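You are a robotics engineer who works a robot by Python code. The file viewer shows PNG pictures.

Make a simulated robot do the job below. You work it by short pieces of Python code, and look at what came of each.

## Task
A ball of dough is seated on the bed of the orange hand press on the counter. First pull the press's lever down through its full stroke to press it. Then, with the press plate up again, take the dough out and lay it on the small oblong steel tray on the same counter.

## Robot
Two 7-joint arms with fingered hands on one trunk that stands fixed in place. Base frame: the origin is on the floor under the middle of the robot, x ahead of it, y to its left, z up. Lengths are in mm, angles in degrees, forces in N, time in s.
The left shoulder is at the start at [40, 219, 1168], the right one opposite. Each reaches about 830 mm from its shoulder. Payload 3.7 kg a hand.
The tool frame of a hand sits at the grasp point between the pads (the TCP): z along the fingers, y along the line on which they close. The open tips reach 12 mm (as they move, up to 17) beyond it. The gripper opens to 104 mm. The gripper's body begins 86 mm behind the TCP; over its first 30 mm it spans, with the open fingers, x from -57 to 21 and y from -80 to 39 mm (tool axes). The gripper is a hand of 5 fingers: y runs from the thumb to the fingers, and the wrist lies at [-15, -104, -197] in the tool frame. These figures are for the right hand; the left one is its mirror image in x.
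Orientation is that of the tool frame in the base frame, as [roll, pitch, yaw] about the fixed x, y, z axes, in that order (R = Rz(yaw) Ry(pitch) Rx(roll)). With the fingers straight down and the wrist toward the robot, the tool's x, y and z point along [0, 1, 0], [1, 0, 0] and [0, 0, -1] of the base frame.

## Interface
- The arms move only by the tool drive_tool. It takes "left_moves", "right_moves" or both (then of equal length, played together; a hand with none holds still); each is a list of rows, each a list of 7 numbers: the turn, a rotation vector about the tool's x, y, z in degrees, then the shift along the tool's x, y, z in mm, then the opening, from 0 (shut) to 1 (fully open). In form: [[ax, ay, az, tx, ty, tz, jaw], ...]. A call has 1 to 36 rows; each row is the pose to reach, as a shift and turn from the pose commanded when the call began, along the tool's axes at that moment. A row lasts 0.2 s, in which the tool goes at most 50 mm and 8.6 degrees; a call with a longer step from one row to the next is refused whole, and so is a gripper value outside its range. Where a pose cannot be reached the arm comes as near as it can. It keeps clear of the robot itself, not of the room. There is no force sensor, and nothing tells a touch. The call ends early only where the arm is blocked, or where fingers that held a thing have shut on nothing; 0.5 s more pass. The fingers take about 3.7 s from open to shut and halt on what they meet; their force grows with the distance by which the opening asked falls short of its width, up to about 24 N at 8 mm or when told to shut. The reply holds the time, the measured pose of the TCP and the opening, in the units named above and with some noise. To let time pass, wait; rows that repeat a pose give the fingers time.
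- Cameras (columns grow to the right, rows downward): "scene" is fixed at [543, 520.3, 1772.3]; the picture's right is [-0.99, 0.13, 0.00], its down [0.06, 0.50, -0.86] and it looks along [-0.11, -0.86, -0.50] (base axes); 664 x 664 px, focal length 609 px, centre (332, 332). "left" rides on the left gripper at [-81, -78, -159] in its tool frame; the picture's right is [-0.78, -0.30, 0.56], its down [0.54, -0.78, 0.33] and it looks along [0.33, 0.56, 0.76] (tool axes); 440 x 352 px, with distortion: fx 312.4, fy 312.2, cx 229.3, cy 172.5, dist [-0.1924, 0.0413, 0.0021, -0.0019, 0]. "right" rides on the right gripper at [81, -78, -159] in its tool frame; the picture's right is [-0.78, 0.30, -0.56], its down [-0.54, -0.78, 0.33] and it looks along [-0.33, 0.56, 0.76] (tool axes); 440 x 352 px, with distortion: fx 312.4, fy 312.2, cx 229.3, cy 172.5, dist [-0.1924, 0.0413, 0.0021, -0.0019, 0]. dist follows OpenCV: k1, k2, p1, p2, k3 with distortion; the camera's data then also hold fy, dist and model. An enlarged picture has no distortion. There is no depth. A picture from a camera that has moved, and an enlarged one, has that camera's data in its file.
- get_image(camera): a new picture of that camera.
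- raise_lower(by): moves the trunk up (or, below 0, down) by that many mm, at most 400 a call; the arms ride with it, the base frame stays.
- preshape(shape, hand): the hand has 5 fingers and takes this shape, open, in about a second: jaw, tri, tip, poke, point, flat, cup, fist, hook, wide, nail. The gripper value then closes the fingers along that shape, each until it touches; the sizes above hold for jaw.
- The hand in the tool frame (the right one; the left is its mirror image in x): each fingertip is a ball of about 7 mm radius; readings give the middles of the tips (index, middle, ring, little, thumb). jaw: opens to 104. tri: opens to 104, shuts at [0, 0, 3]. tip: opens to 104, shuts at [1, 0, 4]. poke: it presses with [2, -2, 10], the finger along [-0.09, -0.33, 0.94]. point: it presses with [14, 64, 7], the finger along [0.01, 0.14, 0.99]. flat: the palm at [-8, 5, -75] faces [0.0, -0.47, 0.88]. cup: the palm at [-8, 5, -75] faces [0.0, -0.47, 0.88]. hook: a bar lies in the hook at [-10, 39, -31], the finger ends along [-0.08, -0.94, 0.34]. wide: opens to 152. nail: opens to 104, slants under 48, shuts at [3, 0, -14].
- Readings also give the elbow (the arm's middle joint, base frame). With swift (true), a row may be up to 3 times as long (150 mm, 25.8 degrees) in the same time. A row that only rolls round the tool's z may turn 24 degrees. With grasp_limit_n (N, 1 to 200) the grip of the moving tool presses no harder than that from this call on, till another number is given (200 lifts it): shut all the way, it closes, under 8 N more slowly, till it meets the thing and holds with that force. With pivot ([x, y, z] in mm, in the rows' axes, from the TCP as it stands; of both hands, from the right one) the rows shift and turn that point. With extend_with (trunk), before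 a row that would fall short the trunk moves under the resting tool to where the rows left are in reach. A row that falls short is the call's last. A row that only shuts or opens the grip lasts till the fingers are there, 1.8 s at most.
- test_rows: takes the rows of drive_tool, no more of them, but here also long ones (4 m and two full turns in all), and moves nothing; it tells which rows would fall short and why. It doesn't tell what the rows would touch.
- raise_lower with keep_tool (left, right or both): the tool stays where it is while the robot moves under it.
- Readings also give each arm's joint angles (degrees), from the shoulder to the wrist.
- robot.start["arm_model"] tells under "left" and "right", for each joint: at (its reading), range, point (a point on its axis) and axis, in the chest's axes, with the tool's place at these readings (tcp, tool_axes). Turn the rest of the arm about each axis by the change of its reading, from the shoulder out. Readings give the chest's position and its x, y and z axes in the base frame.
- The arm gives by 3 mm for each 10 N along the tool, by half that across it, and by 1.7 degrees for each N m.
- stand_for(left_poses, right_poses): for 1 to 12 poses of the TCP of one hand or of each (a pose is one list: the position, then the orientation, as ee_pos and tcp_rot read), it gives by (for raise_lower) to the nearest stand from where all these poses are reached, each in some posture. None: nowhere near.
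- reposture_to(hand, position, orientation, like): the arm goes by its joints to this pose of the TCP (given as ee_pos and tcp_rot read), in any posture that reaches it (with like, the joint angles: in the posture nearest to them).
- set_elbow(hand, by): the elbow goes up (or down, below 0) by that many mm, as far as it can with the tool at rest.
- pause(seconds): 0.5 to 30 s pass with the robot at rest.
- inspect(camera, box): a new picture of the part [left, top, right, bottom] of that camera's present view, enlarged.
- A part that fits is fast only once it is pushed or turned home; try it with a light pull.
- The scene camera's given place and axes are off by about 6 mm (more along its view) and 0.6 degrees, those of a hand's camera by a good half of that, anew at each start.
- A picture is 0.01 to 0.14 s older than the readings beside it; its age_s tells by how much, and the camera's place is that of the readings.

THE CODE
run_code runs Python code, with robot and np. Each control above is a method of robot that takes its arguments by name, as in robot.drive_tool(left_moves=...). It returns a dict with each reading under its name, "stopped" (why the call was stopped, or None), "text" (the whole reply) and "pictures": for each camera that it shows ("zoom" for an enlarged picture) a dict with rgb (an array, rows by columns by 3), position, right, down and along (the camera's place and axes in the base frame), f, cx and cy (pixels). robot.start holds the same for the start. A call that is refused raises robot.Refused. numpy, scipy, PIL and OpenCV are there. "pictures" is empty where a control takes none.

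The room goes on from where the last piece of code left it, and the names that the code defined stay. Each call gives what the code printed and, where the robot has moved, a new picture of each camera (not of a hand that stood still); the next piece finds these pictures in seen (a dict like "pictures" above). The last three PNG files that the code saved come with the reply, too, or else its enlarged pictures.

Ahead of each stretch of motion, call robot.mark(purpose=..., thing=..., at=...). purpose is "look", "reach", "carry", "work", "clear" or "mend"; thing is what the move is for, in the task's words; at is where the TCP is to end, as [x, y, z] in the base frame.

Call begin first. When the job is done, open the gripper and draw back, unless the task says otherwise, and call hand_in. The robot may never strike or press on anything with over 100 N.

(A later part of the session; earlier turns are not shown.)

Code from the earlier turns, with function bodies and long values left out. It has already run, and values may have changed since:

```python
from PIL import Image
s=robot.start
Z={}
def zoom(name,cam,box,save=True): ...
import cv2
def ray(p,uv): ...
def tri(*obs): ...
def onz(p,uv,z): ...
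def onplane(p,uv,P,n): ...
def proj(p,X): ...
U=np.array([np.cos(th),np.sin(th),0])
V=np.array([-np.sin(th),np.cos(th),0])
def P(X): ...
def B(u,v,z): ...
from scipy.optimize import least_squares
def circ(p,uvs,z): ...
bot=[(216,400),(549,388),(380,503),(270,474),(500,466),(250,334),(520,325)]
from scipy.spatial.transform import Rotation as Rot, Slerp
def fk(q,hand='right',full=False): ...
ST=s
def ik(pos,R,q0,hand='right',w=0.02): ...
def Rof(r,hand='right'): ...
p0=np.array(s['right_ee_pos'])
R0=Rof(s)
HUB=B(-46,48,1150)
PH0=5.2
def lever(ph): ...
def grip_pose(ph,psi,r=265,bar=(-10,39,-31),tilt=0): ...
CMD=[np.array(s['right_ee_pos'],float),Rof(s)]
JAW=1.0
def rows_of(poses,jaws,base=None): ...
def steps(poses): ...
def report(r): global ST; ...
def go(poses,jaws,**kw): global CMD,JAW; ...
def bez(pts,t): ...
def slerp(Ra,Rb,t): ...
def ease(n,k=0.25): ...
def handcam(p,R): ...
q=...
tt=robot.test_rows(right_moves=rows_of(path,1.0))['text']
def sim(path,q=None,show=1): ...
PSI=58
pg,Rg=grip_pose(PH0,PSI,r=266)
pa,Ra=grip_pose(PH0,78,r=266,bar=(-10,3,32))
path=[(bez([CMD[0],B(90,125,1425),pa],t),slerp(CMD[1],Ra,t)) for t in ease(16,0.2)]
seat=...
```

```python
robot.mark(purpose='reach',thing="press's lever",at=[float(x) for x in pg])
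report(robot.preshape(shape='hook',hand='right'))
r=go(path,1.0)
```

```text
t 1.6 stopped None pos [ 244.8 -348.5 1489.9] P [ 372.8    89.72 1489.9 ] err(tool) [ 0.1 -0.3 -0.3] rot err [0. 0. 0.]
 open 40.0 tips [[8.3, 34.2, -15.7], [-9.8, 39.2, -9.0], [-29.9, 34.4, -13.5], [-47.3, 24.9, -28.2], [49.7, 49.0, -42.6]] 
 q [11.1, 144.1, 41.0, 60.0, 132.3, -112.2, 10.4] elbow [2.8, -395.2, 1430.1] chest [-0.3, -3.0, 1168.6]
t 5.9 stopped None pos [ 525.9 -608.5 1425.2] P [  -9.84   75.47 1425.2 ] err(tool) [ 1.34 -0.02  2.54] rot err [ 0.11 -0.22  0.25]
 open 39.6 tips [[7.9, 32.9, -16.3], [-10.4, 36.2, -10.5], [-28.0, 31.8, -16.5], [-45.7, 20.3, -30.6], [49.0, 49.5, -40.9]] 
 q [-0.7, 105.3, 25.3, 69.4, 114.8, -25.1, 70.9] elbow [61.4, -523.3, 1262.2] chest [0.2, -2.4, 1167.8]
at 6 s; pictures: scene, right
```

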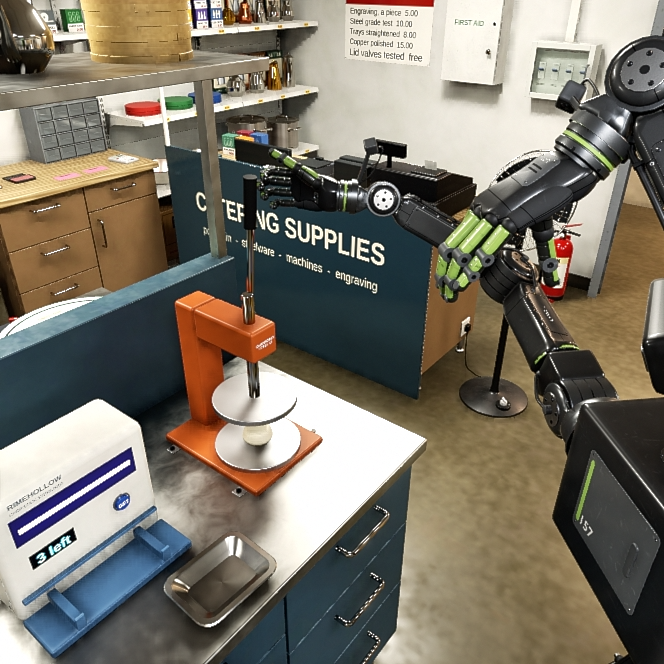

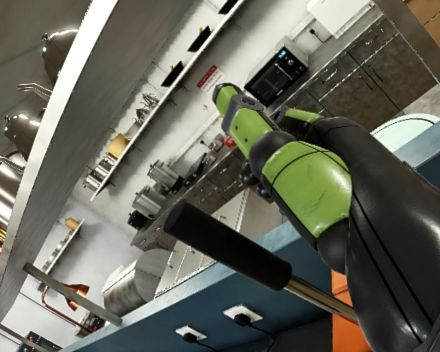

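```python
Z['R1']=seen['right']
X,e=tri(('s4',(332,66)),('R1',(175,215)));print(P(X),e)
X,e=tri(('s4',(333,349)),('R1',(282,277)));print(P(X),e)
print([proj('R1',HUB+r_*lever(PH0)[0]) for r_ in (310,210,100)])
def overlay(p,pts,name,scale=1,col=(255,0,0)):
    if isinstance(p,str): p=Z[p]
    im=np.ascontiguousarray(p['rgb']).copy()
    if scale!=1: im=cv2.resize(im,None,fx=scale,fy=scale,interpolation=cv2.INTER_CUBIC)
    for X in pts:
        uv=proj(p,X)*scale
        cv2.circle(im,(int(round(uv[0])),int(round(uv[1]))),2,col,-1)
    Image.fromarray(im).save(name+'.png')
def tips(r=None):
    r=r or ST
    return [np.array(r['right_ee_pos'])+Rof(r)@np.array(t) for t in r['right_fingertips']]
overlay('R1',[HUB+r_*lever(PH0)[0] for r_ in range(10,311,20)]+tips(),'o1',2)
zoom('s7','scene',[225,125,345,245],False);overlay('s7',tips(),'o2')
```

```text
[ -19.18   49.87 1454.42] [4.1, 4.1]
[ -27.09   50.51 1354.63] [3.8, 3.8]
[array([163.92, 209.24]), array([272.62, 271.67]), array([353.74, 315.32])]
s7 (664, 664, 3) 3367.4 592.1 1145.4
at 6 s; pictures: o1.png, o2.png
```

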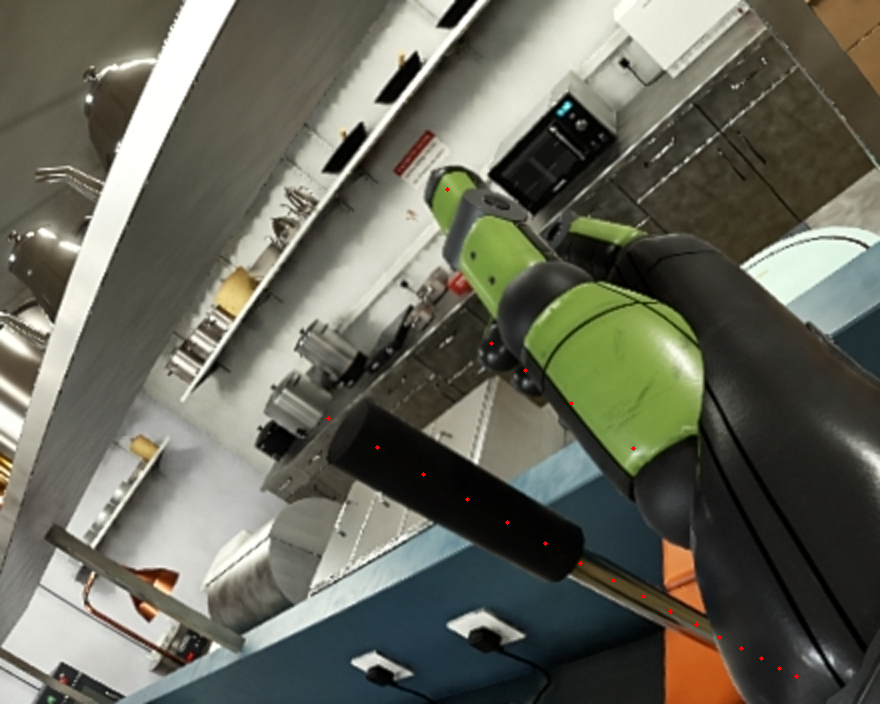

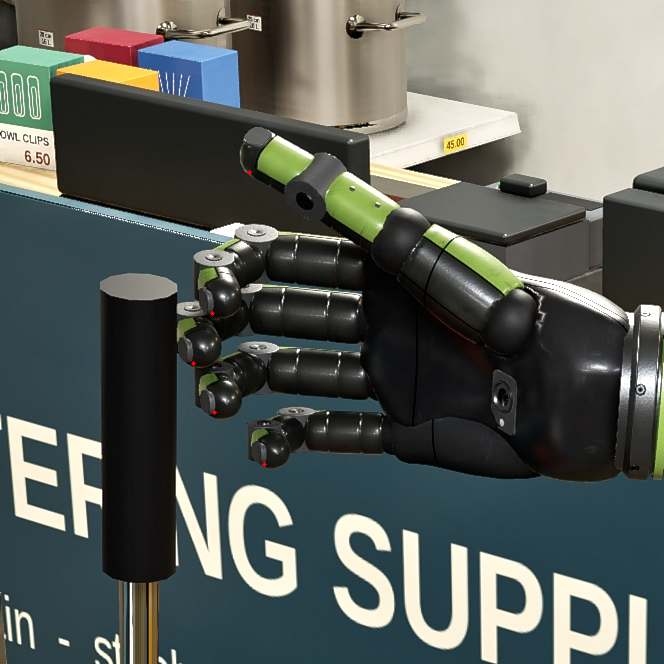

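```python
ZR={k:dict(v) for k,v in Z.items()}  # raw
def camof(n): return {'s':'scene','S':'scene','h':'scene','r':'right','R':'right','l':'left','L':'left'}[n[0]]
def corr(p,x):
    c=dict(p);M=np.array([p['right'],p['down'],p['along']]).T
    M2=M@Rot.from_rotvec(np.radians(x[3:])).as_matrix()
    c['position']=p['position']+M@x[:3];c['right'],c['down'],c['along']=M2.T
    return c
def ltips(r,h): return [np.array(r[h+'_ee_pos'])+Rof(r,h)@np.array(t) for t in r[h+'_fingertips']]
known=[('s7',uv,X) for uv,X in zip([(221,294),(202,345),(222,397),(272,447),(258,152)],tips())]
lt=ltips(s,'left');rt=ltips(s,'right')
known+=[('h0',(440,497),lt[4]),('h0',(108,550),lt[2]),('h1',(75,590),rt[0])]
known+=[('R1',(225,95),tips()[4]),('R1',(248,177),tips()[0])]
ties={'FL':[('s1',(307,586)),('r0',(63,125)),('l0',(422,85))],'BL':[('s1',(49,422)),('r0',(197,98))],'FR':[('s1',(600,354)),('r0',(128,317))],
 'ram':[('s1',(370,215)),('r0',(199,174))],'hbR':[('s2',(549,425)),('r0',(245,180))],'hbL':[('s2',(445,489)),('r0',(222,116))],'htR':[('s2',(538,297)),('r2',(186,220))],
 'cc':[('S',(427,439)),('R',(134,334))],'tray':[('s3',(341,343)),('r1',(217,208)),('l0',(189,205))],
 'ltop':[('s4',(332,66)),('R1',(175,215))],'lbot':[('s4',(333,349)),('R1',(282,277))]}
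def bundle():
    global CAL,TP
    names=list(ties);X0=np.concatenate([tri(*[(ZR[n],uv) for n,uv in ties[k]])[0] for k in names])
    idx={'scene':0,'right':6,'left':12}
    def f(x):
        cs={}
        def cam(n):
            if n not in cs: i=idx[camof(n)];cs[n]=corr(ZR[n],x[i:i+6])
            return cs[n]
        res=[x[:18]/np.array([4,4,7,.4,.4,.4]+[2.5,2.5,3,.25,.25,.25]*2)]
        for n,uv,X in known:
            c=cam(n);res.append((proj(c,X)-uv)/c['f']*np.linalg.norm(X-c['position'])/1.5)
        for j,k in enumerate(names):
            X=x[18+3*j:21+3*j]
            for n,uv in ties[k]:
                c=cam(n);res.append((proj(c,X)-uv)/c['f']*np.linalg.norm(X-c['position'])/1.5)
        return np.concatenate(res)
    r_=least_squares(f,np.r_[np.zeros(18),X0],loss='soft_l1')
    CAL={k:r_.x[i:i+6] for k,i in idx.items()};print(CAL,'rms',np.sqrt(np.mean(r_.fun[18:]**2))*1.5)
    TP={k:r_.x[18+3*j:21+3*j] for j,k in enumerate(names)}
    for k in TP: print(k,TP[k],P(TP[k]))
    for n in ZR: Z[n]=corr(ZR[n],CAL[camof(n)])
bundle()
def keep(n,p): ZR[n]=p;Z[n]=corr(p,CAL[camof(n)]);return Z[n]
def zoom(name,cam,box,save=True):
    p=keep(name,robot.inspect(camera=cam,box=box)['pictures']['zoom'])
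    if save: Image.fromarray(p['rgb']).save(name+'.png')
    return p
for uv in [(165,432),(200,412),(250,378)]:
    X=onplane('h1',uv,p0+R0[:,0]*15,R0[:,0]);print('palm',R0.T@(X-p0))
pc=np.array(ST['right_ee_pos']);Rc=Rof(ST)
print('grip top/bot in tool',Rc.T@(TP['ltop']-pc),Rc.T@(TP['lbot']-pc))
```

```text
{'scene': array([ 0.83, -1.23,  5.49, -0.24, -0.14, -0.33]), 'right': array([-1.16, -2.14,  6.1 , -0.06, -0.13,  0.12]), 'left': array([-0.74,  0.52,  0.27, -0.05, -0.13,  0.08])} rms 0.5729064041224428
FL [ 616.9  -416.15  857.07] [  61.47 -125.02  857.07]
BL [ 764.88 -563.15  857.75] [-147.1  -125.35  857.75]
FR [ 445.89 -588.02  856.31] [ 61.29 117.44 856.31]
ram [ 573.8  -545.71 1000.12] [   0.56   -2.82 1000.12]
hbR [ 524.94 -542.71 1112.87] [  37.28   29.54 1112.87]
hbL [ 570.1  -496.63 1113.92] [  37.82  -34.98 1113.92]
htR [ 527.06 -542.68 1176.65] [  35.8    28.02 1176.65]
cc [ 191.04 -526.43  857.28] [285.29 253.7  857.28]
tray [ 644.15 -204.08  848.14] [ 191.87 -294.47  848.14]
ltop [ 554.49 -597.55 1452.14] [ -22.36   47.53 1452.14]
lbot [ 560.57 -603.08 1352.18] [ -30.57   47.15 1352.18]
palm [ 15.    27.22 -72.78]
palm [ 15.    12.03 -81.16]
palm [ 15.    -9.23 -95.4 ]
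grip top/bot in tool [25.84  6.53 30.86] [-74.45   6.01  31.37]
at 6 s; pictures: none, as the robot has not moved
```

```python
O=np.array([573.9,-545.5,0])
print(P(TP['ltop']),P(TP['lbot']))
d=TP['ltop']-TP['lbot'];PH0=np.degrees(np.arctan2(d@U,d[2]));print(PH0)
for n,p,uv in [('top','s4',(332,66)),('gripbot','s4',(333,349)),('rod','s4',(333,660)),('rod','s2',(428,140)),('hubpeek','s2',(457,250))]:
    print('  ',n,P(onplane(p,uv,B(0,50 if n!='hubpeek' else 62,0),V)))
for z in (1140,1147,1154): print(z,[P(onz('r3',uv,z)) for uv in [(125,240),(157,323),(282,272),(300,240)]])
for n,a,b in [('thumb mcp',(405,238),(272,155)),('thumb base',(508,322),(337,250)),('thumb ip',(312,185),(243,113))]:
    X,e=tri(('s7',a),('R1',b));print(n,Rc.T@(X-pc),e)
for n,uv,x in [('idx PIP',(256,255),13),('idx DIP',(215,275),10),('lit PIP',(295,430),-46),('lit MCP',(400,432),-46),('idx MCP',(385,265),15),('lit DIP',(262,438),-46)]:
    print(n,[Rc.T@(onplane('s7',uv,pc+Rc[:,2]*zz,Rc[:,2])-pc) for zz in (-85,-55,-30)])
print(robot.get_image(camera='right').keys())
```

```text
[ -23.     50.57 1452.14] [ -31.21   50.19 1352.18]
4.695272917071283
   top [ -22.5   50.  1452.7]
   gripbot [ -31.03   50.   1352.3 ]
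   rod [ -42.     50.   1229.62]
   rod [ -42.95   50.   1217.49]
   hubpeek [ -42.1    62.   1158.83]
1140 [array([ -29.01,   37.98, 1140.  ]), array([ -28.9 ,   61.32, 1140.  ]), array([ -81.41,   58.94, 1140.  ]), array([ -93.18,   52.09, 1140.  ])]
1147 [array([ -21.94,   38.66, 1147.  ]), array([ -21.83,   61.67, 1147.  ]), array([ -73.61,   59.32, 1147.  ]), array([ -85.21,   52.57, 1147.  ])]
1154 [array([ -14.86,   39.34, 1154.  ]), array([ -14.76,   62.02, 1154.  ]), array([ -65.81,   59.71, 1154.  ]), array([ -77.24,   53.06, 1154.  ])]
thumb mcp [ 29.58   3.99 -72.35] [0.4, 0.4]
thumb base [  8.11 -30.99 -92.59] [0.5, 0.5]
thumb ip [ 41.01  33.66 -53.06] [0.3, 0.3]
idx PIP [array([-15.84, 122.02, -85.  ]), array([  3.86,  73.11, -55.  ]), array([ 20.27,  32.35, -30.  ])]
idx DIP [array([-33.16, 151.91, -85.  ]), array([-12.66, 101.63, -55.  ]), array([  4.41,  59.72, -30.  ])]
lit PIP [array([-74.57,  91.86, -85.  ]), array([-52.17,  44.33, -55.  ]), array([-33.51,   4.73, -30.  ])]
lit MCP [array([-49.69,  20.69, -85.  ]), array([-28.43, -23.57, -55.  ]), array([-10.72, -60.45, -30.  ])]
idx MCP [array([  8.12,  34.44, -85.  ]), array([ 26.71, -10.44, -55.  ]), array([ 42.21, -47.85, -30.  ])]
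lit DIP [array([-86.39, 115.59, -85.  ]), array([-63.45,  66.97, -55.  ]), array([-44.34,  26.46, -30.  ])]
dict_keys(['stopped', 'text', 'taken', 'pictures'])
at 6 s; pictures: none, as the robot has not moved
```

```python
from scipy.interpolate import CubicSpline
HUB=B(-48.5,50,1146.5);PH0=4.8;RG=275
def spline(pts,ts):
    pts=np.array(pts,float);d=np.r_[0,np.cumsum(np.linalg.norm(np.diff(pts,axis=0),axis=1))];return CubicSpline(d/d[-1],pts,bc_type='natural')(ts)
b0=CMD[1].T@(HUB+RG*lever(PH0)[0]-CMD[0]);print(b0)
ts=ease(13,0.15)
bars=spline([b0,(-10,-3,-5),(-10,-4,-34),(-10,4,-49),(-10,18,-55.5),(-10,33,-50)],ts)
seat=[grip_pose(PH0,78+(PSI-78)*t**1.5,r=RG,bar=b) for t,b in zip(ts,bars)]
print(bars,steps(seat));sim(seat,show=3)
tt=robot.test_rows(right_moves=rows_of(seat,1.0))['text'];print(tt)
if 'every row is in reach' in tt:
    robot.mark(purpose='reach',thing="press's lever",at=[float(x) for x in seat[-1][0]])
    r=go(seat,1.0)
    zoom('s8','scene',[210,130,330,250])
```

```text
[-4.66  6.04 33.96]
[[ -5.14   5.37  31.36]
 [ -6.53   3.4   23.56]
 [ -8.15   0.91  13.35]
 [ -9.41  -1.41   3.  ]
 [-10.11  -3.46  -7.55]
 [-10.23  -4.9  -18.26]
 [-10.07  -4.85 -28.93]
 [ -9.97  -2.35 -39.29]
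 [-10.     3.4  -48.39]
 [-10.01  12.56 -54.47]
 [-10.    22.83 -54.79]
 [-10.    30.47 -51.41]
 [-10.    33.   -50.  ]] (np.float64(12.677634180038687), np.float64(2.52034757650624))
1 [ -11.   79. 1424.] [ -2. 105.  26.  68. 117. -25.  69.] 0.0 elbow [ 378.  346. 1259.] wrist [ 142.  239. 1397.]
4 [ -25.   53. 1430.] [-17. 109.  37.  61. 131. -25.  57.] 0.1 elbow [ 365.  320. 1274.] wrist [ 120.  221. 1403.]
7 [ -33.   22. 1431.] [-31. 113.  50.  51. 145. -30.  44.] 0.0 elbow [ 348.  288. 1281.] wrist [  96.  203. 1405.]
10 [ -13.   -5. 1430.] [-35. 114.  54.  51. 150. -34.  39.] 0.0 elbow [ 343.  281. 1280.] wrist [  94.  190. 1405.]
13 [  12.    2. 1427.] [-33. 111.  56.  53. 151. -40.  37.] 0.0 elbow [ 347.  294. 1271.] wrist [ 101.  206. 1405.]
every row is in reach
right fingertips at the last pose, as now bent (base frame): [[579.0, -571.0, 1439.0], [587.0, -570.0, 1422.0], [579.0, -572.0, 1403.0], [563.0, -577.0, 1384.0], [572.0, -598.0, 1481.0]]
t 9.0 stopped None pos [ 565.5 -538.5 1429.6] P [  10.89    0.97 1429.6 ] err(tool) [2.08 0.92 1.33] rot err [-0.    0.06 -0.5 ]
 open 40.0 tips [[7.9, 32.9, -16.3], [-10.4, 36.2, -10.5], [-28.0, 31.8, -16.5], [-46.3, 21.6, -30.8], [49.8, 48.0, -41.8]] 
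 q [-35.9, 110.4, 62.3, 54.5, 144.6, -39.9, 39.9] elbow [126.5, -510.5, 1266.8] chest [0.3, -4.1, 1168.3]
at 9 s; pictures: scene, right, s8.png
```

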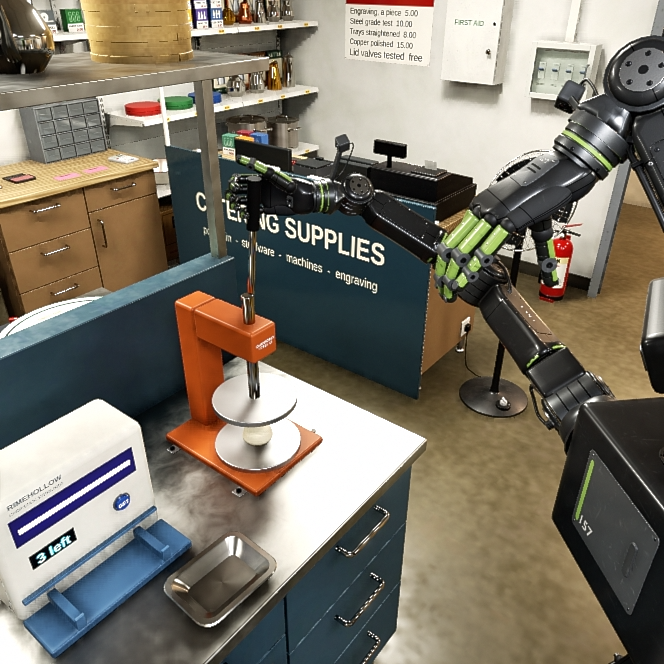

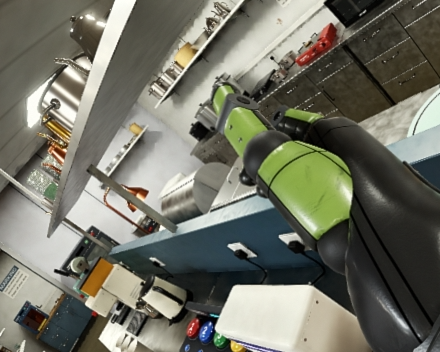

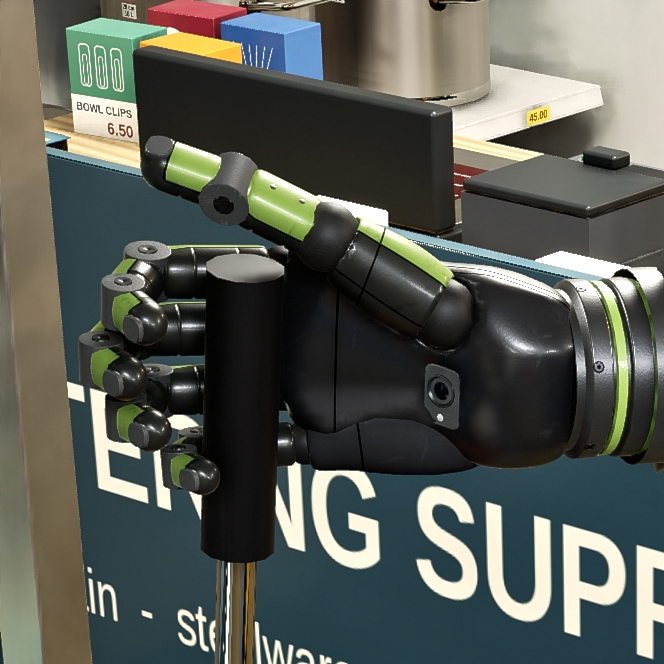

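```python
def lever_angle(p,uv):
    X=onplane(p,uv,HUB,V);d=X-HUB;return np.degrees(np.arctan2(d@U,d[2])),np.linalg.norm(d)
ph,_=lever_angle('s8',(245,268));print(ph,_,lever_angle('s8',(234,660)))
def bar_in_tool(ph):
    return Rof(ST).T@(HUB+RG*lever(ph)[0]-np.array(ST['right_ee_pos']))
print(bar_in_tool(ph))
r=go([tuple(CMD)],0.0)
zoom('s9','scene',[210,130,330,250]);
```

```text
6.85665318263738 307.5404128442088 (np.float64(6.771018546473867), np.float64(163.7593182048328))
[-12.4   22.13 -50.67]
t 10.9 stopped None pos [ 565.5 -536.5 1430.1] P [  12.3    -0.45 1430.1 ] err(tool) [ 2.69 -0.34  2.83] rot err [ 0.19  0.31 -0.71]
 open 20.7 tips [[6.9, 8.4, -35.1], [-10.6, 3.6, -40.2], [-27.2, 8.0, -33.3], [-46.1, 17.0, -32.9], [52.5, 47.0, -42.7]] 
 q [-36.4, 110.4, 62.7, 54.4, 145.3, -39.9, 39.1] elbow [121.5, -511.8, 1261.5] chest [0.8, -3.6, 1168.3]
at 11 s; pictures: scene, right, s9.png
```

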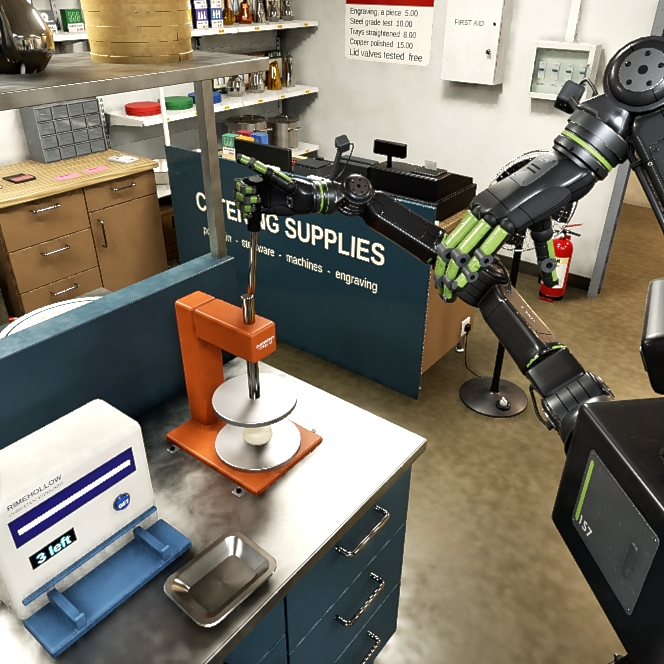

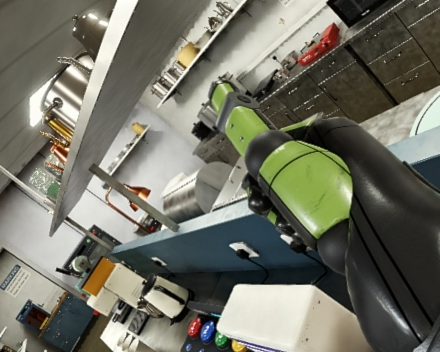

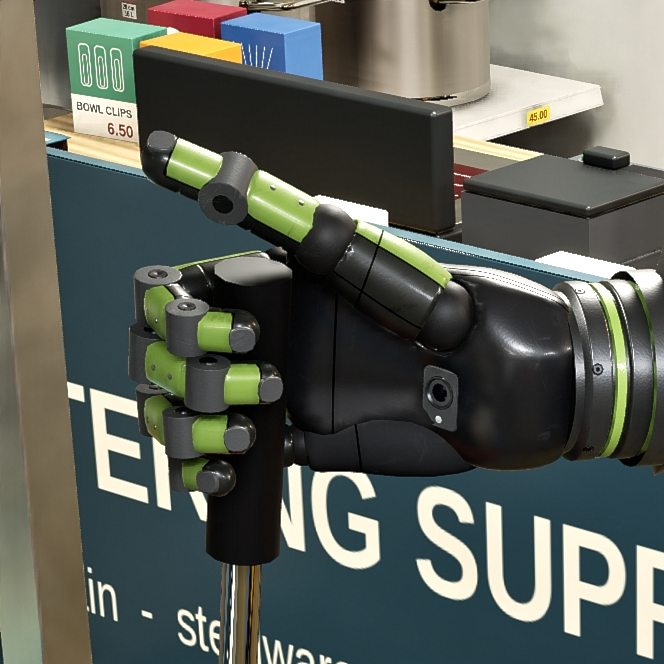

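```python
ph,_=lever_angle('s9',(253,271));print(ph,_,bar_in_tool(ph))
zoom('s10','scene',[225,280,285,340])
a=cv2.cvtColor(Z['s6']['rgb'],cv2.COLOR_RGB2GRAY);b=cv2.cvtColor(Z['s10']['rgb'],cv2.COLOR_RGB2GRAY)
res=cv2.matchTemplate(b,a[125:210,170:250],cv2.TM_CCOEFF_NORMED);print(cv2.minMaxLoc(res))
loc=cv2.minMaxLoc(res)[3]
def ramz(p,uv):
    o,d=ray(p,uv);t=((O-o)[:2]@d[:2])/(d[:2]@d[:2]);return P(o+t*d)
print(ramz('s6',(247,158)),ramz('s10',(247+loc[0]-170,158+loc[1]-125)))
print('dough',ramz('s5',(309,325)),P(onz('s5',(165,335),897)),P(onz('s5',(453,320),897)))
for z in (876,879,882): print(z,circ('s1',bot,z),circ('r0',[(73,195),(85,160),(115,134),(90,250),(150,279),(185,266)],z))
BAR=bar_in_tool(ph);BAR[0]=-11
arc=[grip_pose(a_,PSI,r=RG,bar=BAR) for a_ in np.arange(10,140,5)]
print(robot.test_rows(right_moves=rows_of(arc,0.0))['text'])
```

```text
7.531119426130487 307.6556236100447 [-12.98  19.94 -52.08]
(-0.3537675142288208, 0.9607075452804565, (315, 292), (171, 142))
[   0.19    0.2  1239.9 ] [   0.16    0.17 1236.59]
dough [ -0.08  -0.09 893.13] [-20.43 -26.5  897.  ] [ 28.42  18.69 897.  ]
876 (array([-2.47,  3.7 , 94.58]), np.float64(3.2842269793559637)) (array([ 2.4 ,  0.76, 91.77]), np.float64(2.0907555924793826))
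879 (array([ 0.12,  1.24, 94.26]), np.float64(3.2732114961744827)) (array([ 4.27,  1.09, 91.41]), np.float64(2.0825922890224575))
882 (array([ 2.72, -1.21, 93.94]), np.float64(3.262200996615192)) (array([ 6.14,  1.43, 91.05]), np.float64(2.074428388756573))
right hand would fall short: row 26 (row 26: joint 6 at its end (1 is at the shoulder); short by 13.0 mm and 3.0 degrees; the last pose is in reach with the trunk moved by -150.0 mm; with extend_with the robot looks for a place from which the rows are in reach)
right fingertips at the last pose, as now bent (base frame): [[444.0, -462.0, 932.0], [451.0, -476.0, 940.0], [463.0, -478.0, 955.0], [468.0, -483.0, 975.0], [400.0, -423.0, 927.0]]
at 11 s; pictures: scene, s10.png
```

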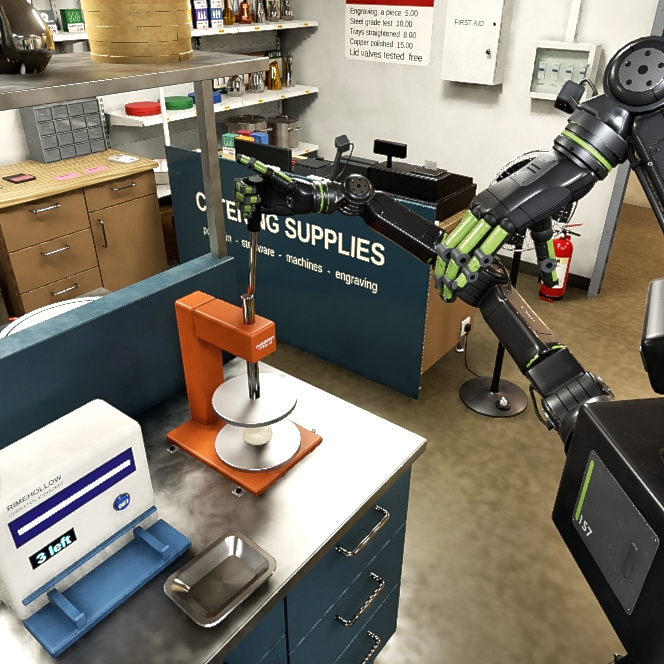

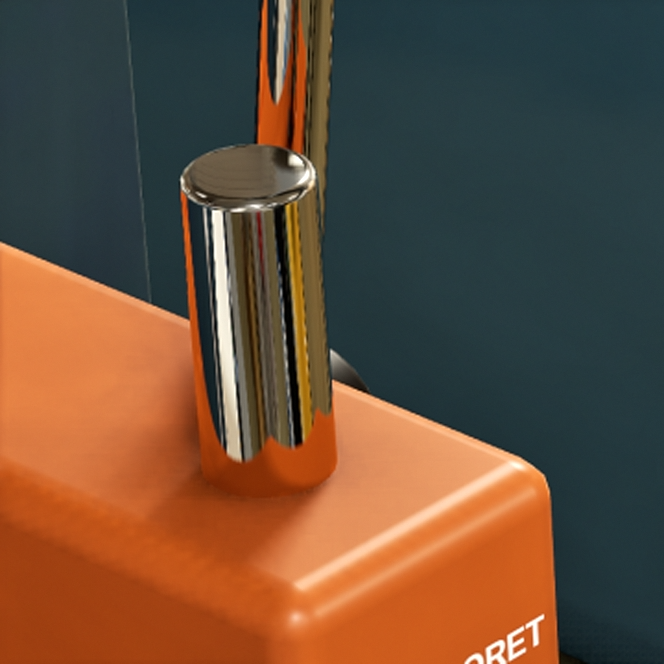

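```python
BAR=np.array([-12,20,-52.])
def arc_to(a0,a1,n,k=0.2): return [grip_pose(a0+(a1-a0)*t,PSI,r=RG,bar=BAR) for t in ease(n,k)]
arc=arc_to(7,60,13);print(steps(arc))
robot.mark(purpose='work',thing="press's lever",at=[float(x) for x in grip_pose(85,PSI,r=RG,bar=BAR)[0]])
r=go(arc,0.0);PH=60
def hand_angle():
    d=np.array(ST['right_ee_pos'])+Rof(ST)@BAR-HUB;return np.degrees(np.arctan2(d@U,d[2])),np.hypot(d@U,d[2]),d@V
print(hand_angle())
zoom('s11','scene',[190,260,410,480]);zoom('s12','scene',[160,340,330,510]);
```

```text
(np.float64(25.604020945976455), np.float64(5.096153846153855))
t 14.0 stopped None pos [ 426.  -393.6 1273.5] P [ 211.99   -3.2  1273.5 ] err(tool) [2.09 3.41 2.45] rot err [ 0.45  0.43 -0.13]
 open 15.4 tips [[7.1, 2.6, -40.0], [-10.8, -1.5, -44.4], [-26.7, 0.8, -42.3], [-45.5, 11.3, -36.3], [52.9, 47.1, -42.4]] 
 q [-9.7, 57.4, 44.4, 113.6, 139.8, -26.0, -22.6] elbow [26.7, -494.8, 1010.0] chest [2.0, -2.9, 1169.0]
(np.float64(59.24441934475401), np.float64(276.77188345240967), np.float64(-2.95709651892655))
at 14 s; pictures: scene, right, s11.png, s12.png
```

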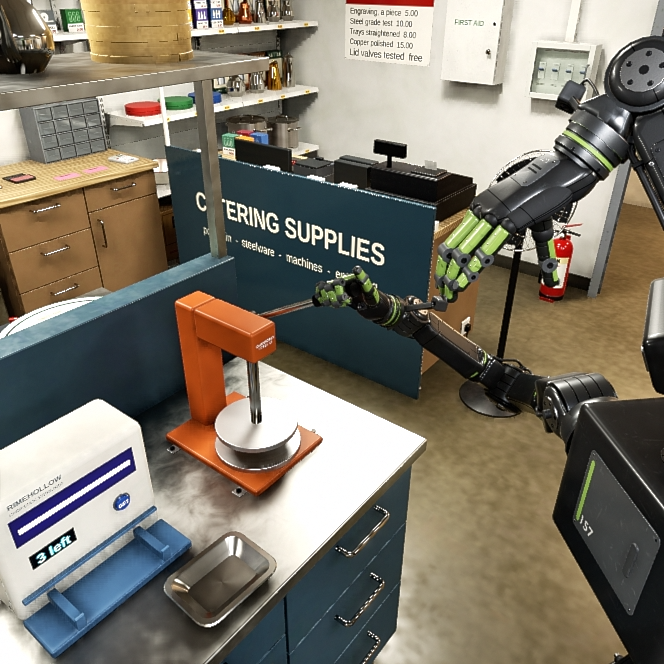

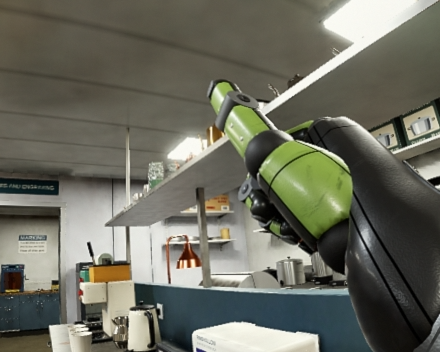

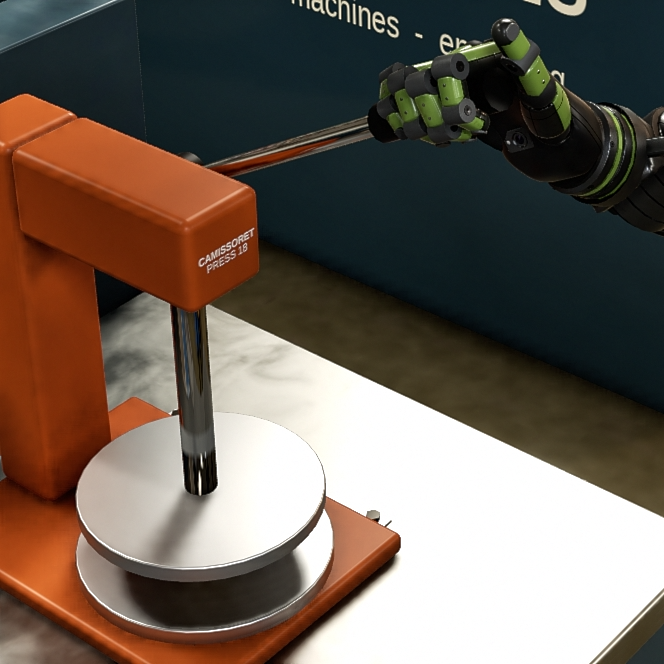

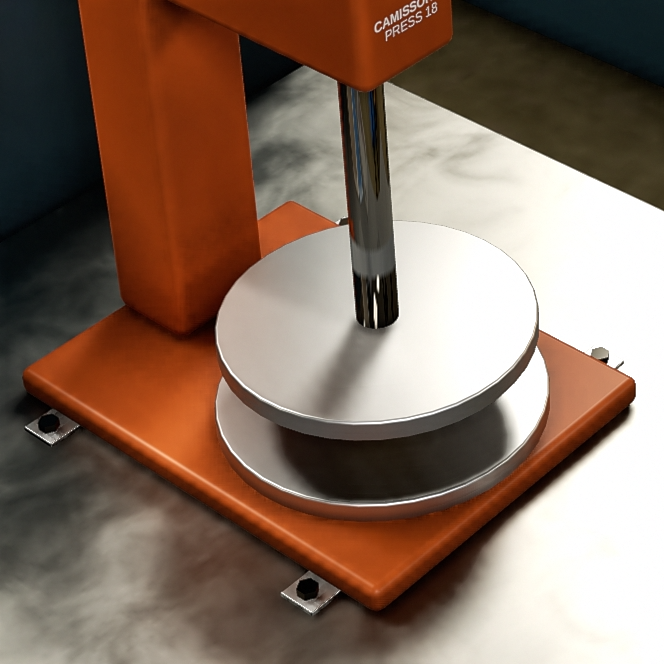

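```python
def plate_z(name='pz'):
    p=zoom(name,'scene',[160,340,330,510])
    a=cv2.cvtColor(Z['s12']['rgb'],cv2.COLOR_RGB2GRAY);b=cv2.cvtColor(p['rgb'],cv2.COLOR_RGB2GRAY)
    res=cv2.matchTemplate(b,a[300:345,345:412],cv2.TM_CCOEFF_NORMED);_,m,_,loc=cv2.minMaxLoc(res)
    y=loc[1];c=res[y-1:y+2,loc[0]];dy=0.5*(c[0]-c[2])/(c[0]-2*c[1]+c[2])
    return ramz(name,(377+loc[0]-345,316+y+dy-300))[2].round(1),round(m,2)
print(ramz('s1',(370,215)),plate_z(),lever_angle('s11',(366,129)))
r=go(arc_to(60,74,6),0.0);PH=74
print(hand_angle(),plate_z())
zoom('s11','scene',[190,260,410,480]);
```

```text
Traceback (most recent call last):
  File "code18", line 3, in plate_z
    p=zoom(name,'scene',[160,340,330,510])
  File "code12", line 43, in zoom
    p=keep(name,robot.inspect(camera=cam,box=box)['pictures']['zoom'])
  File "code12", line 41, in keep
    def keep(n,p): ZR[n]=p;Z[n]=corr(p,CAL[camof(n)]);return Z[n]
                                           ~~~~~^^^
  File "code12", line 3, in camof
    def camof(n): return {'s':'scene','S':'scene','h':'scene','r':'right','R':'right','l':'left','L':'left'}[n[0]]
                         ~~~~~~~~~~~~~~~~~~~~~~~~~~~~~~~~~~~~~~~~~~~~~~~~~~~~~~~~~~~~~~~~~~~~~~~~~~~~~~~~~~~^^^^^^
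KeyError: 'p'
at 14 s; pictures: 041_zoom.png
```

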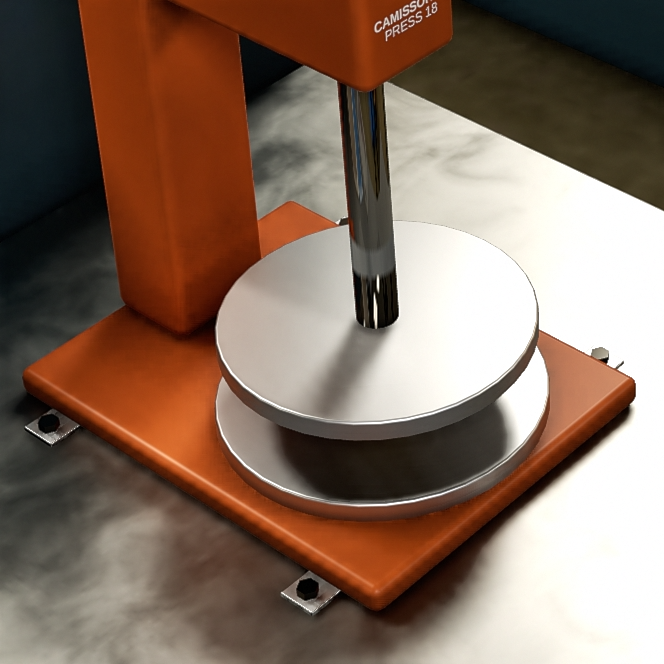

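```python
ZR.pop('pz',None);plate_z.__defaults__=('spz',)
print(ramz('s1',(370,215)),plate_z(),lever_angle('s11',(366,129)))
r=go(arc_to(60,74,6),0.0);PH=74
print(hand_angle(),plate_z())
zoom('s11','scene',[190,260,410,480]);
```

```text
[   0.05    0.05 1000.32] (np.float64(930.7), 1.0) (np.float64(60.92780058989965), np.float64(191.42631193710852))
t 15.7 stopped None pos [ 409.1 -376.8 1209.1] P [ 235.81   -3.17 1209.1 ] err(tool) [3.56 5.46 2.28] rot err [ 0.27  0.55 -0.44]
 open 14.1 tips [[7.0, 2.8, -40.8], [-9.9, -1.4, -45.0], [-27.2, 0.1, -43.3], [-44.6, 10.6, -35.8], [52.9, 47.1, -42.4]] 
 q [-3.7, 41.2, 41.9, 112.8, 139.0, -42.1, -44.0] elbow [40.1, -439.0, 939.5] chest [0.9, -2.0, 1168.7]
(np.float64(72.84391559634022), np.float64(278.2703278083325), np.float64(-2.881293800063197)) (np.float64(913.5), 1.0)
at 16 s; pictures: scene, right, spz.png, s11.png
```

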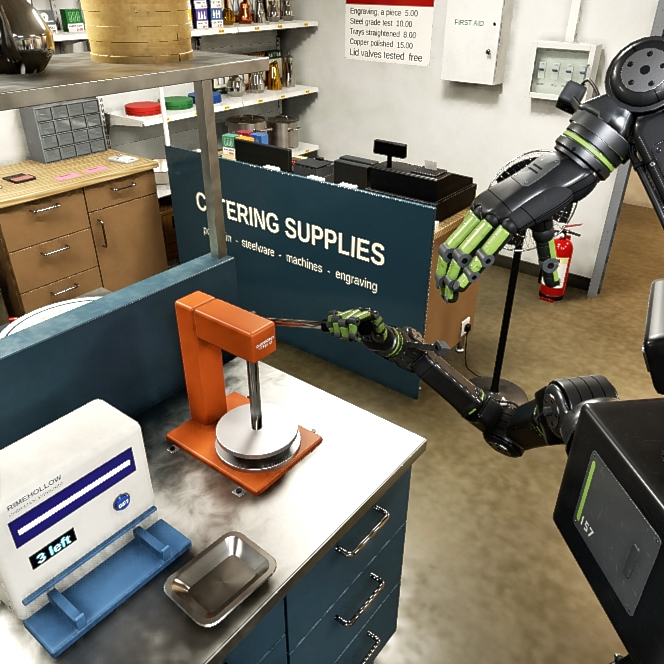

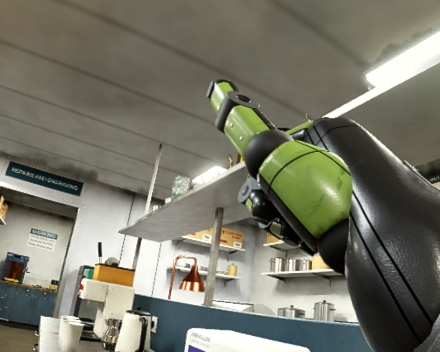

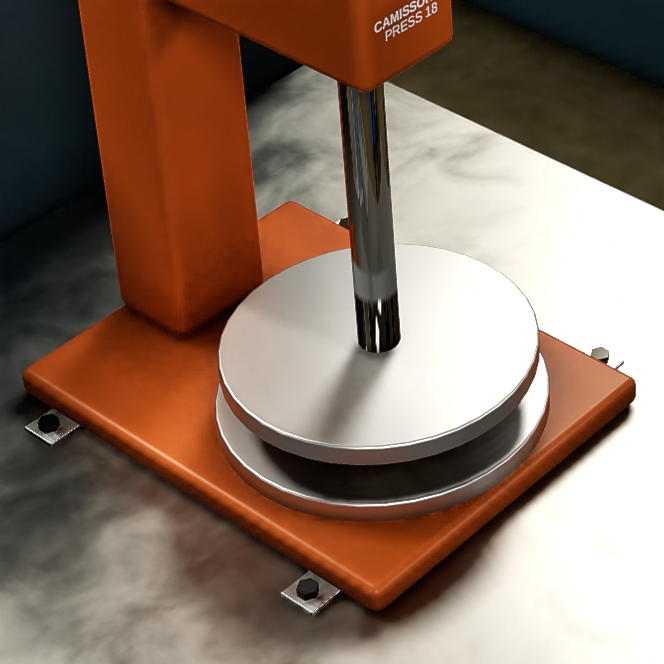

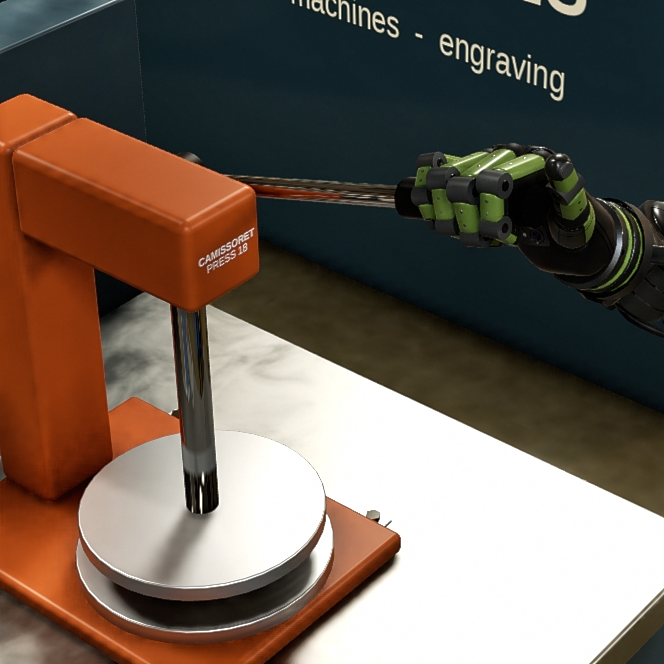

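```python
BAR=np.array([-13.5,20,-53.])
zprev=913.5
for i in range(8):
    r=go([grip_pose(PH+1.8,PSI,r=RG,bar=BAR)],0.0);PH+=1.8
    z,m=plate_z();ha=hand_angle();print('>>',PH,ha,z,m,'drop',round(zprev-z,2))
    dz=zprev-z;zprev=z
    if r['stopped'] or dz<1.5 or PH-ha[0]>2.0: break
zoom('s11','scene',[190,260,410,480]);
```

```text
t 16.4 stopped None pos [ 407.9 -375.3 1199.7] P [ 237.72   -3.38 1199.7 ] err(tool) [2.03 5.03 1.53] rot err [ 0.62  0.85 -0.36]
 open 13.7 tips [[7.0, 2.8, -40.8], [-9.9, -1.4, -45.0], [-27.2, 0.1, -43.3], [-44.6, 10.0, -37.1], [53.1, 46.6, -42.1]] 
 q [-3.2, 39.6, 41.8, 112.4, 138.8, -44.6, -46.5] elbow [43.4, -434.0, 937.5] chest [0.4, -3.8, 1168.3]
>> 75.8 (np.float64(74.65021086248255), np.float64(276.43002516617923), np.float64(-2.335945529236438)) 911.3 1.0 drop 2.2
t 17.0 stopped None pos [ 405.9 -376.1 1190.2] P [ 238.58   -1.41 1190.2 ] err(tool) [ 1.26  4.57 -0.42] rot err [ 0.43  0.56 -0.34]
 open 13.8 tips [[7.0, 2.8, -40.8], [-9.9, -1.4, -45.0], [-27.0, -1.0, -43.3], [-44.6, 10.0, -37.1], [53.1, 46.6, -42.1]] 
 q [-2.7, 37.8, 41.9, 111.8, 138.7, -46.9, -49.1] elbow [43.3, -423.6, 925.8] chest [0.6, -3.3, 1168.3]
>> 77.6 (np.float64(76.55147872527063), np.float64(275.9093473534215), np.float64(-0.20679169922520105)) 909.2 0.99 drop 2.1
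t 17.7 stopped None pos [ 405.7 -374.1 1183.7] P [ 240.13   -2.68 1183.7 ] err(tool) [2.05 7.09 0.68] rot err [ 0.67  0.88 -0.16]
 open 13.8 tips [[7.0, 2.8, -40.8], [-9.9, -1.4, -45.0], [-27.0, -1.0, -43.3], [-44.6, 10.0, -37.1], [53.1, 46.6, -42.1]] 
 q [-2.1, 36.5, 41.8, 110.8, 138.7, -49.4, -51.5] elbow [46.8, -420.9, 921.2] chest [0.5, -2.8, 1168.7]
>> 79.39999999999999 (np.float64(77.81402931284649), np.float64(276.4045478499118), np.float64(-1.655981469311128)) 907.2 0.98 drop 2.0
t 18.3 stopped None pos [ 404.7 -373.7 1176.7] P [ 241.12   -2.26 1176.7 ] err(tool) [2.33 9.12 0.12] rot err [1.11 0.7  0.05]
 open 13.9 tips [[7.0, 2.8, -40.8], [-9.9, -1.4, -45.0], [-27.0, -1.0, -43.3], [-44.6, 10.0, -37.1], [51.8, 46.3, -43.1]] 
 q [-1.8, 35.9, 41.9, 110.1, 138.5, -51.3, -53.2] elbow [46.6, -416.1, 918.0] chest [0.3, -2.4, 1168.7]
>> 81.19999999999999 (np.float64(79.1170911281948), np.float64(276.8553259827042), np.float64(-1.3743297583992988)) 905.7 0.98 drop 1.5
at 18 s; pictures: scene, right, spz.png, s11.png
```

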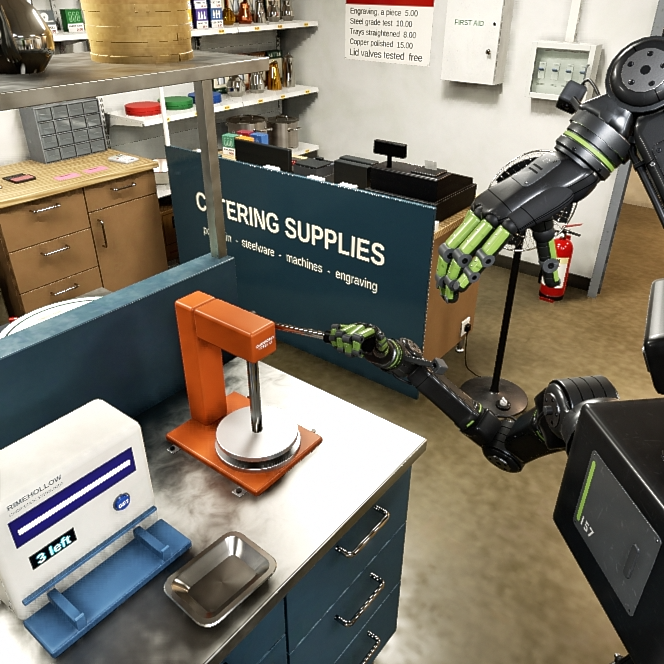

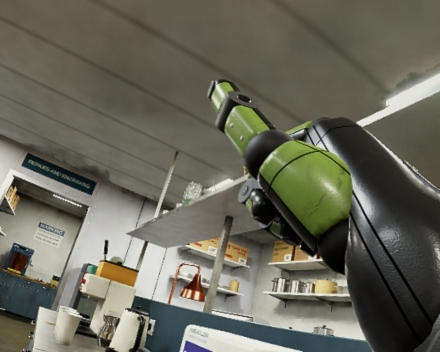

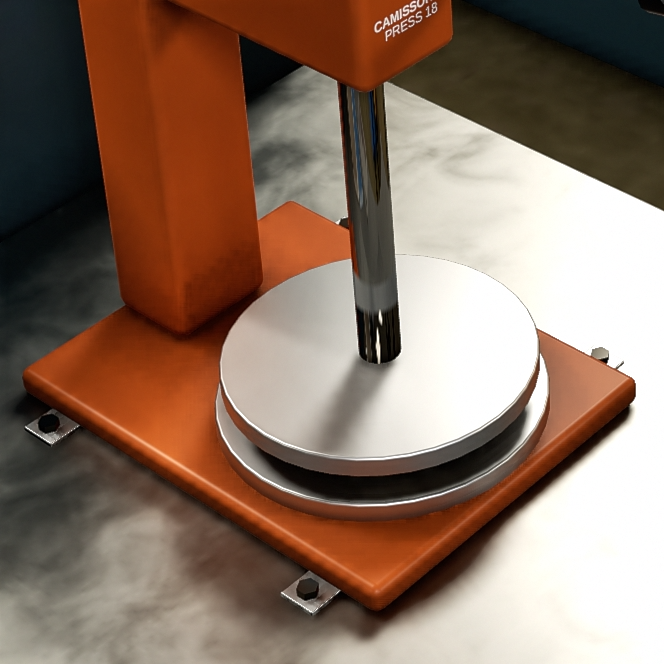

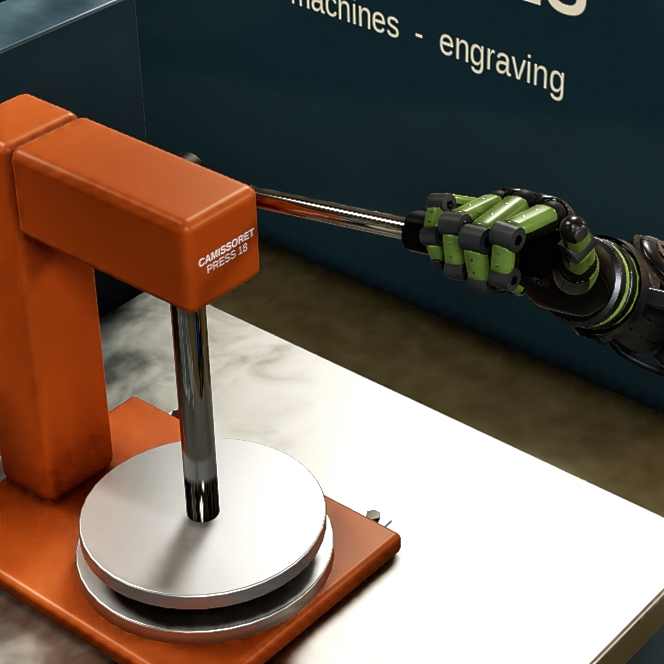

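```python
def rod_angle(name='srod'):
    p=zoom(name,'scene',[270,290,380,400],False)
    g=p['rgb'].astype(float)
    return p
p_a=rod_angle('srodA');Image.fromarray(p_a['rgb']).save('srodA.png')
r=go([grip_pose(PH+0.9,PSI,r=RG,bar=BAR)],0.0);PH+=0.9
z,m=plate_z();ha=hand_angle();print('>>',PH,ha,z,m,'drop',round(zprev-z,2));zprev=z
p_b=rod_angle('srodB');Image.fromarray(p_b['rgb']).save('srodB.png')
```

```text
t 18.9 stopped None pos [ 404.3 -374.6 1174.6] P [ 240.77   -1.34 1174.6 ] err(tool) [ 1.88 11.59 -0.97] rot err [1.71 0.81 0.13]
 open 14.5 tips [[6.8, 2.9, -39.5], [-9.9, -1.4, -45.0], [-27.0, -1.0, -43.3], [-44.6, 10.0, -37.1], [52.0, 47.5, -43.0]] 
 q [-1.6, 36.2, 42.0, 109.5, 138.5, -52.4, -53.8] elbow [47.0, -416.5, 918.4] chest [1.4, -0.7, 1167.6]
>> 82.1 (np.float64(79.38085435001041), np.float64(276.4073864450286), np.float64(-0.7410991151649575)) 905.7 0.98 drop 0.0
at 19 s; pictures: scene, right, srodA.png, spz.png, srodB.png
```

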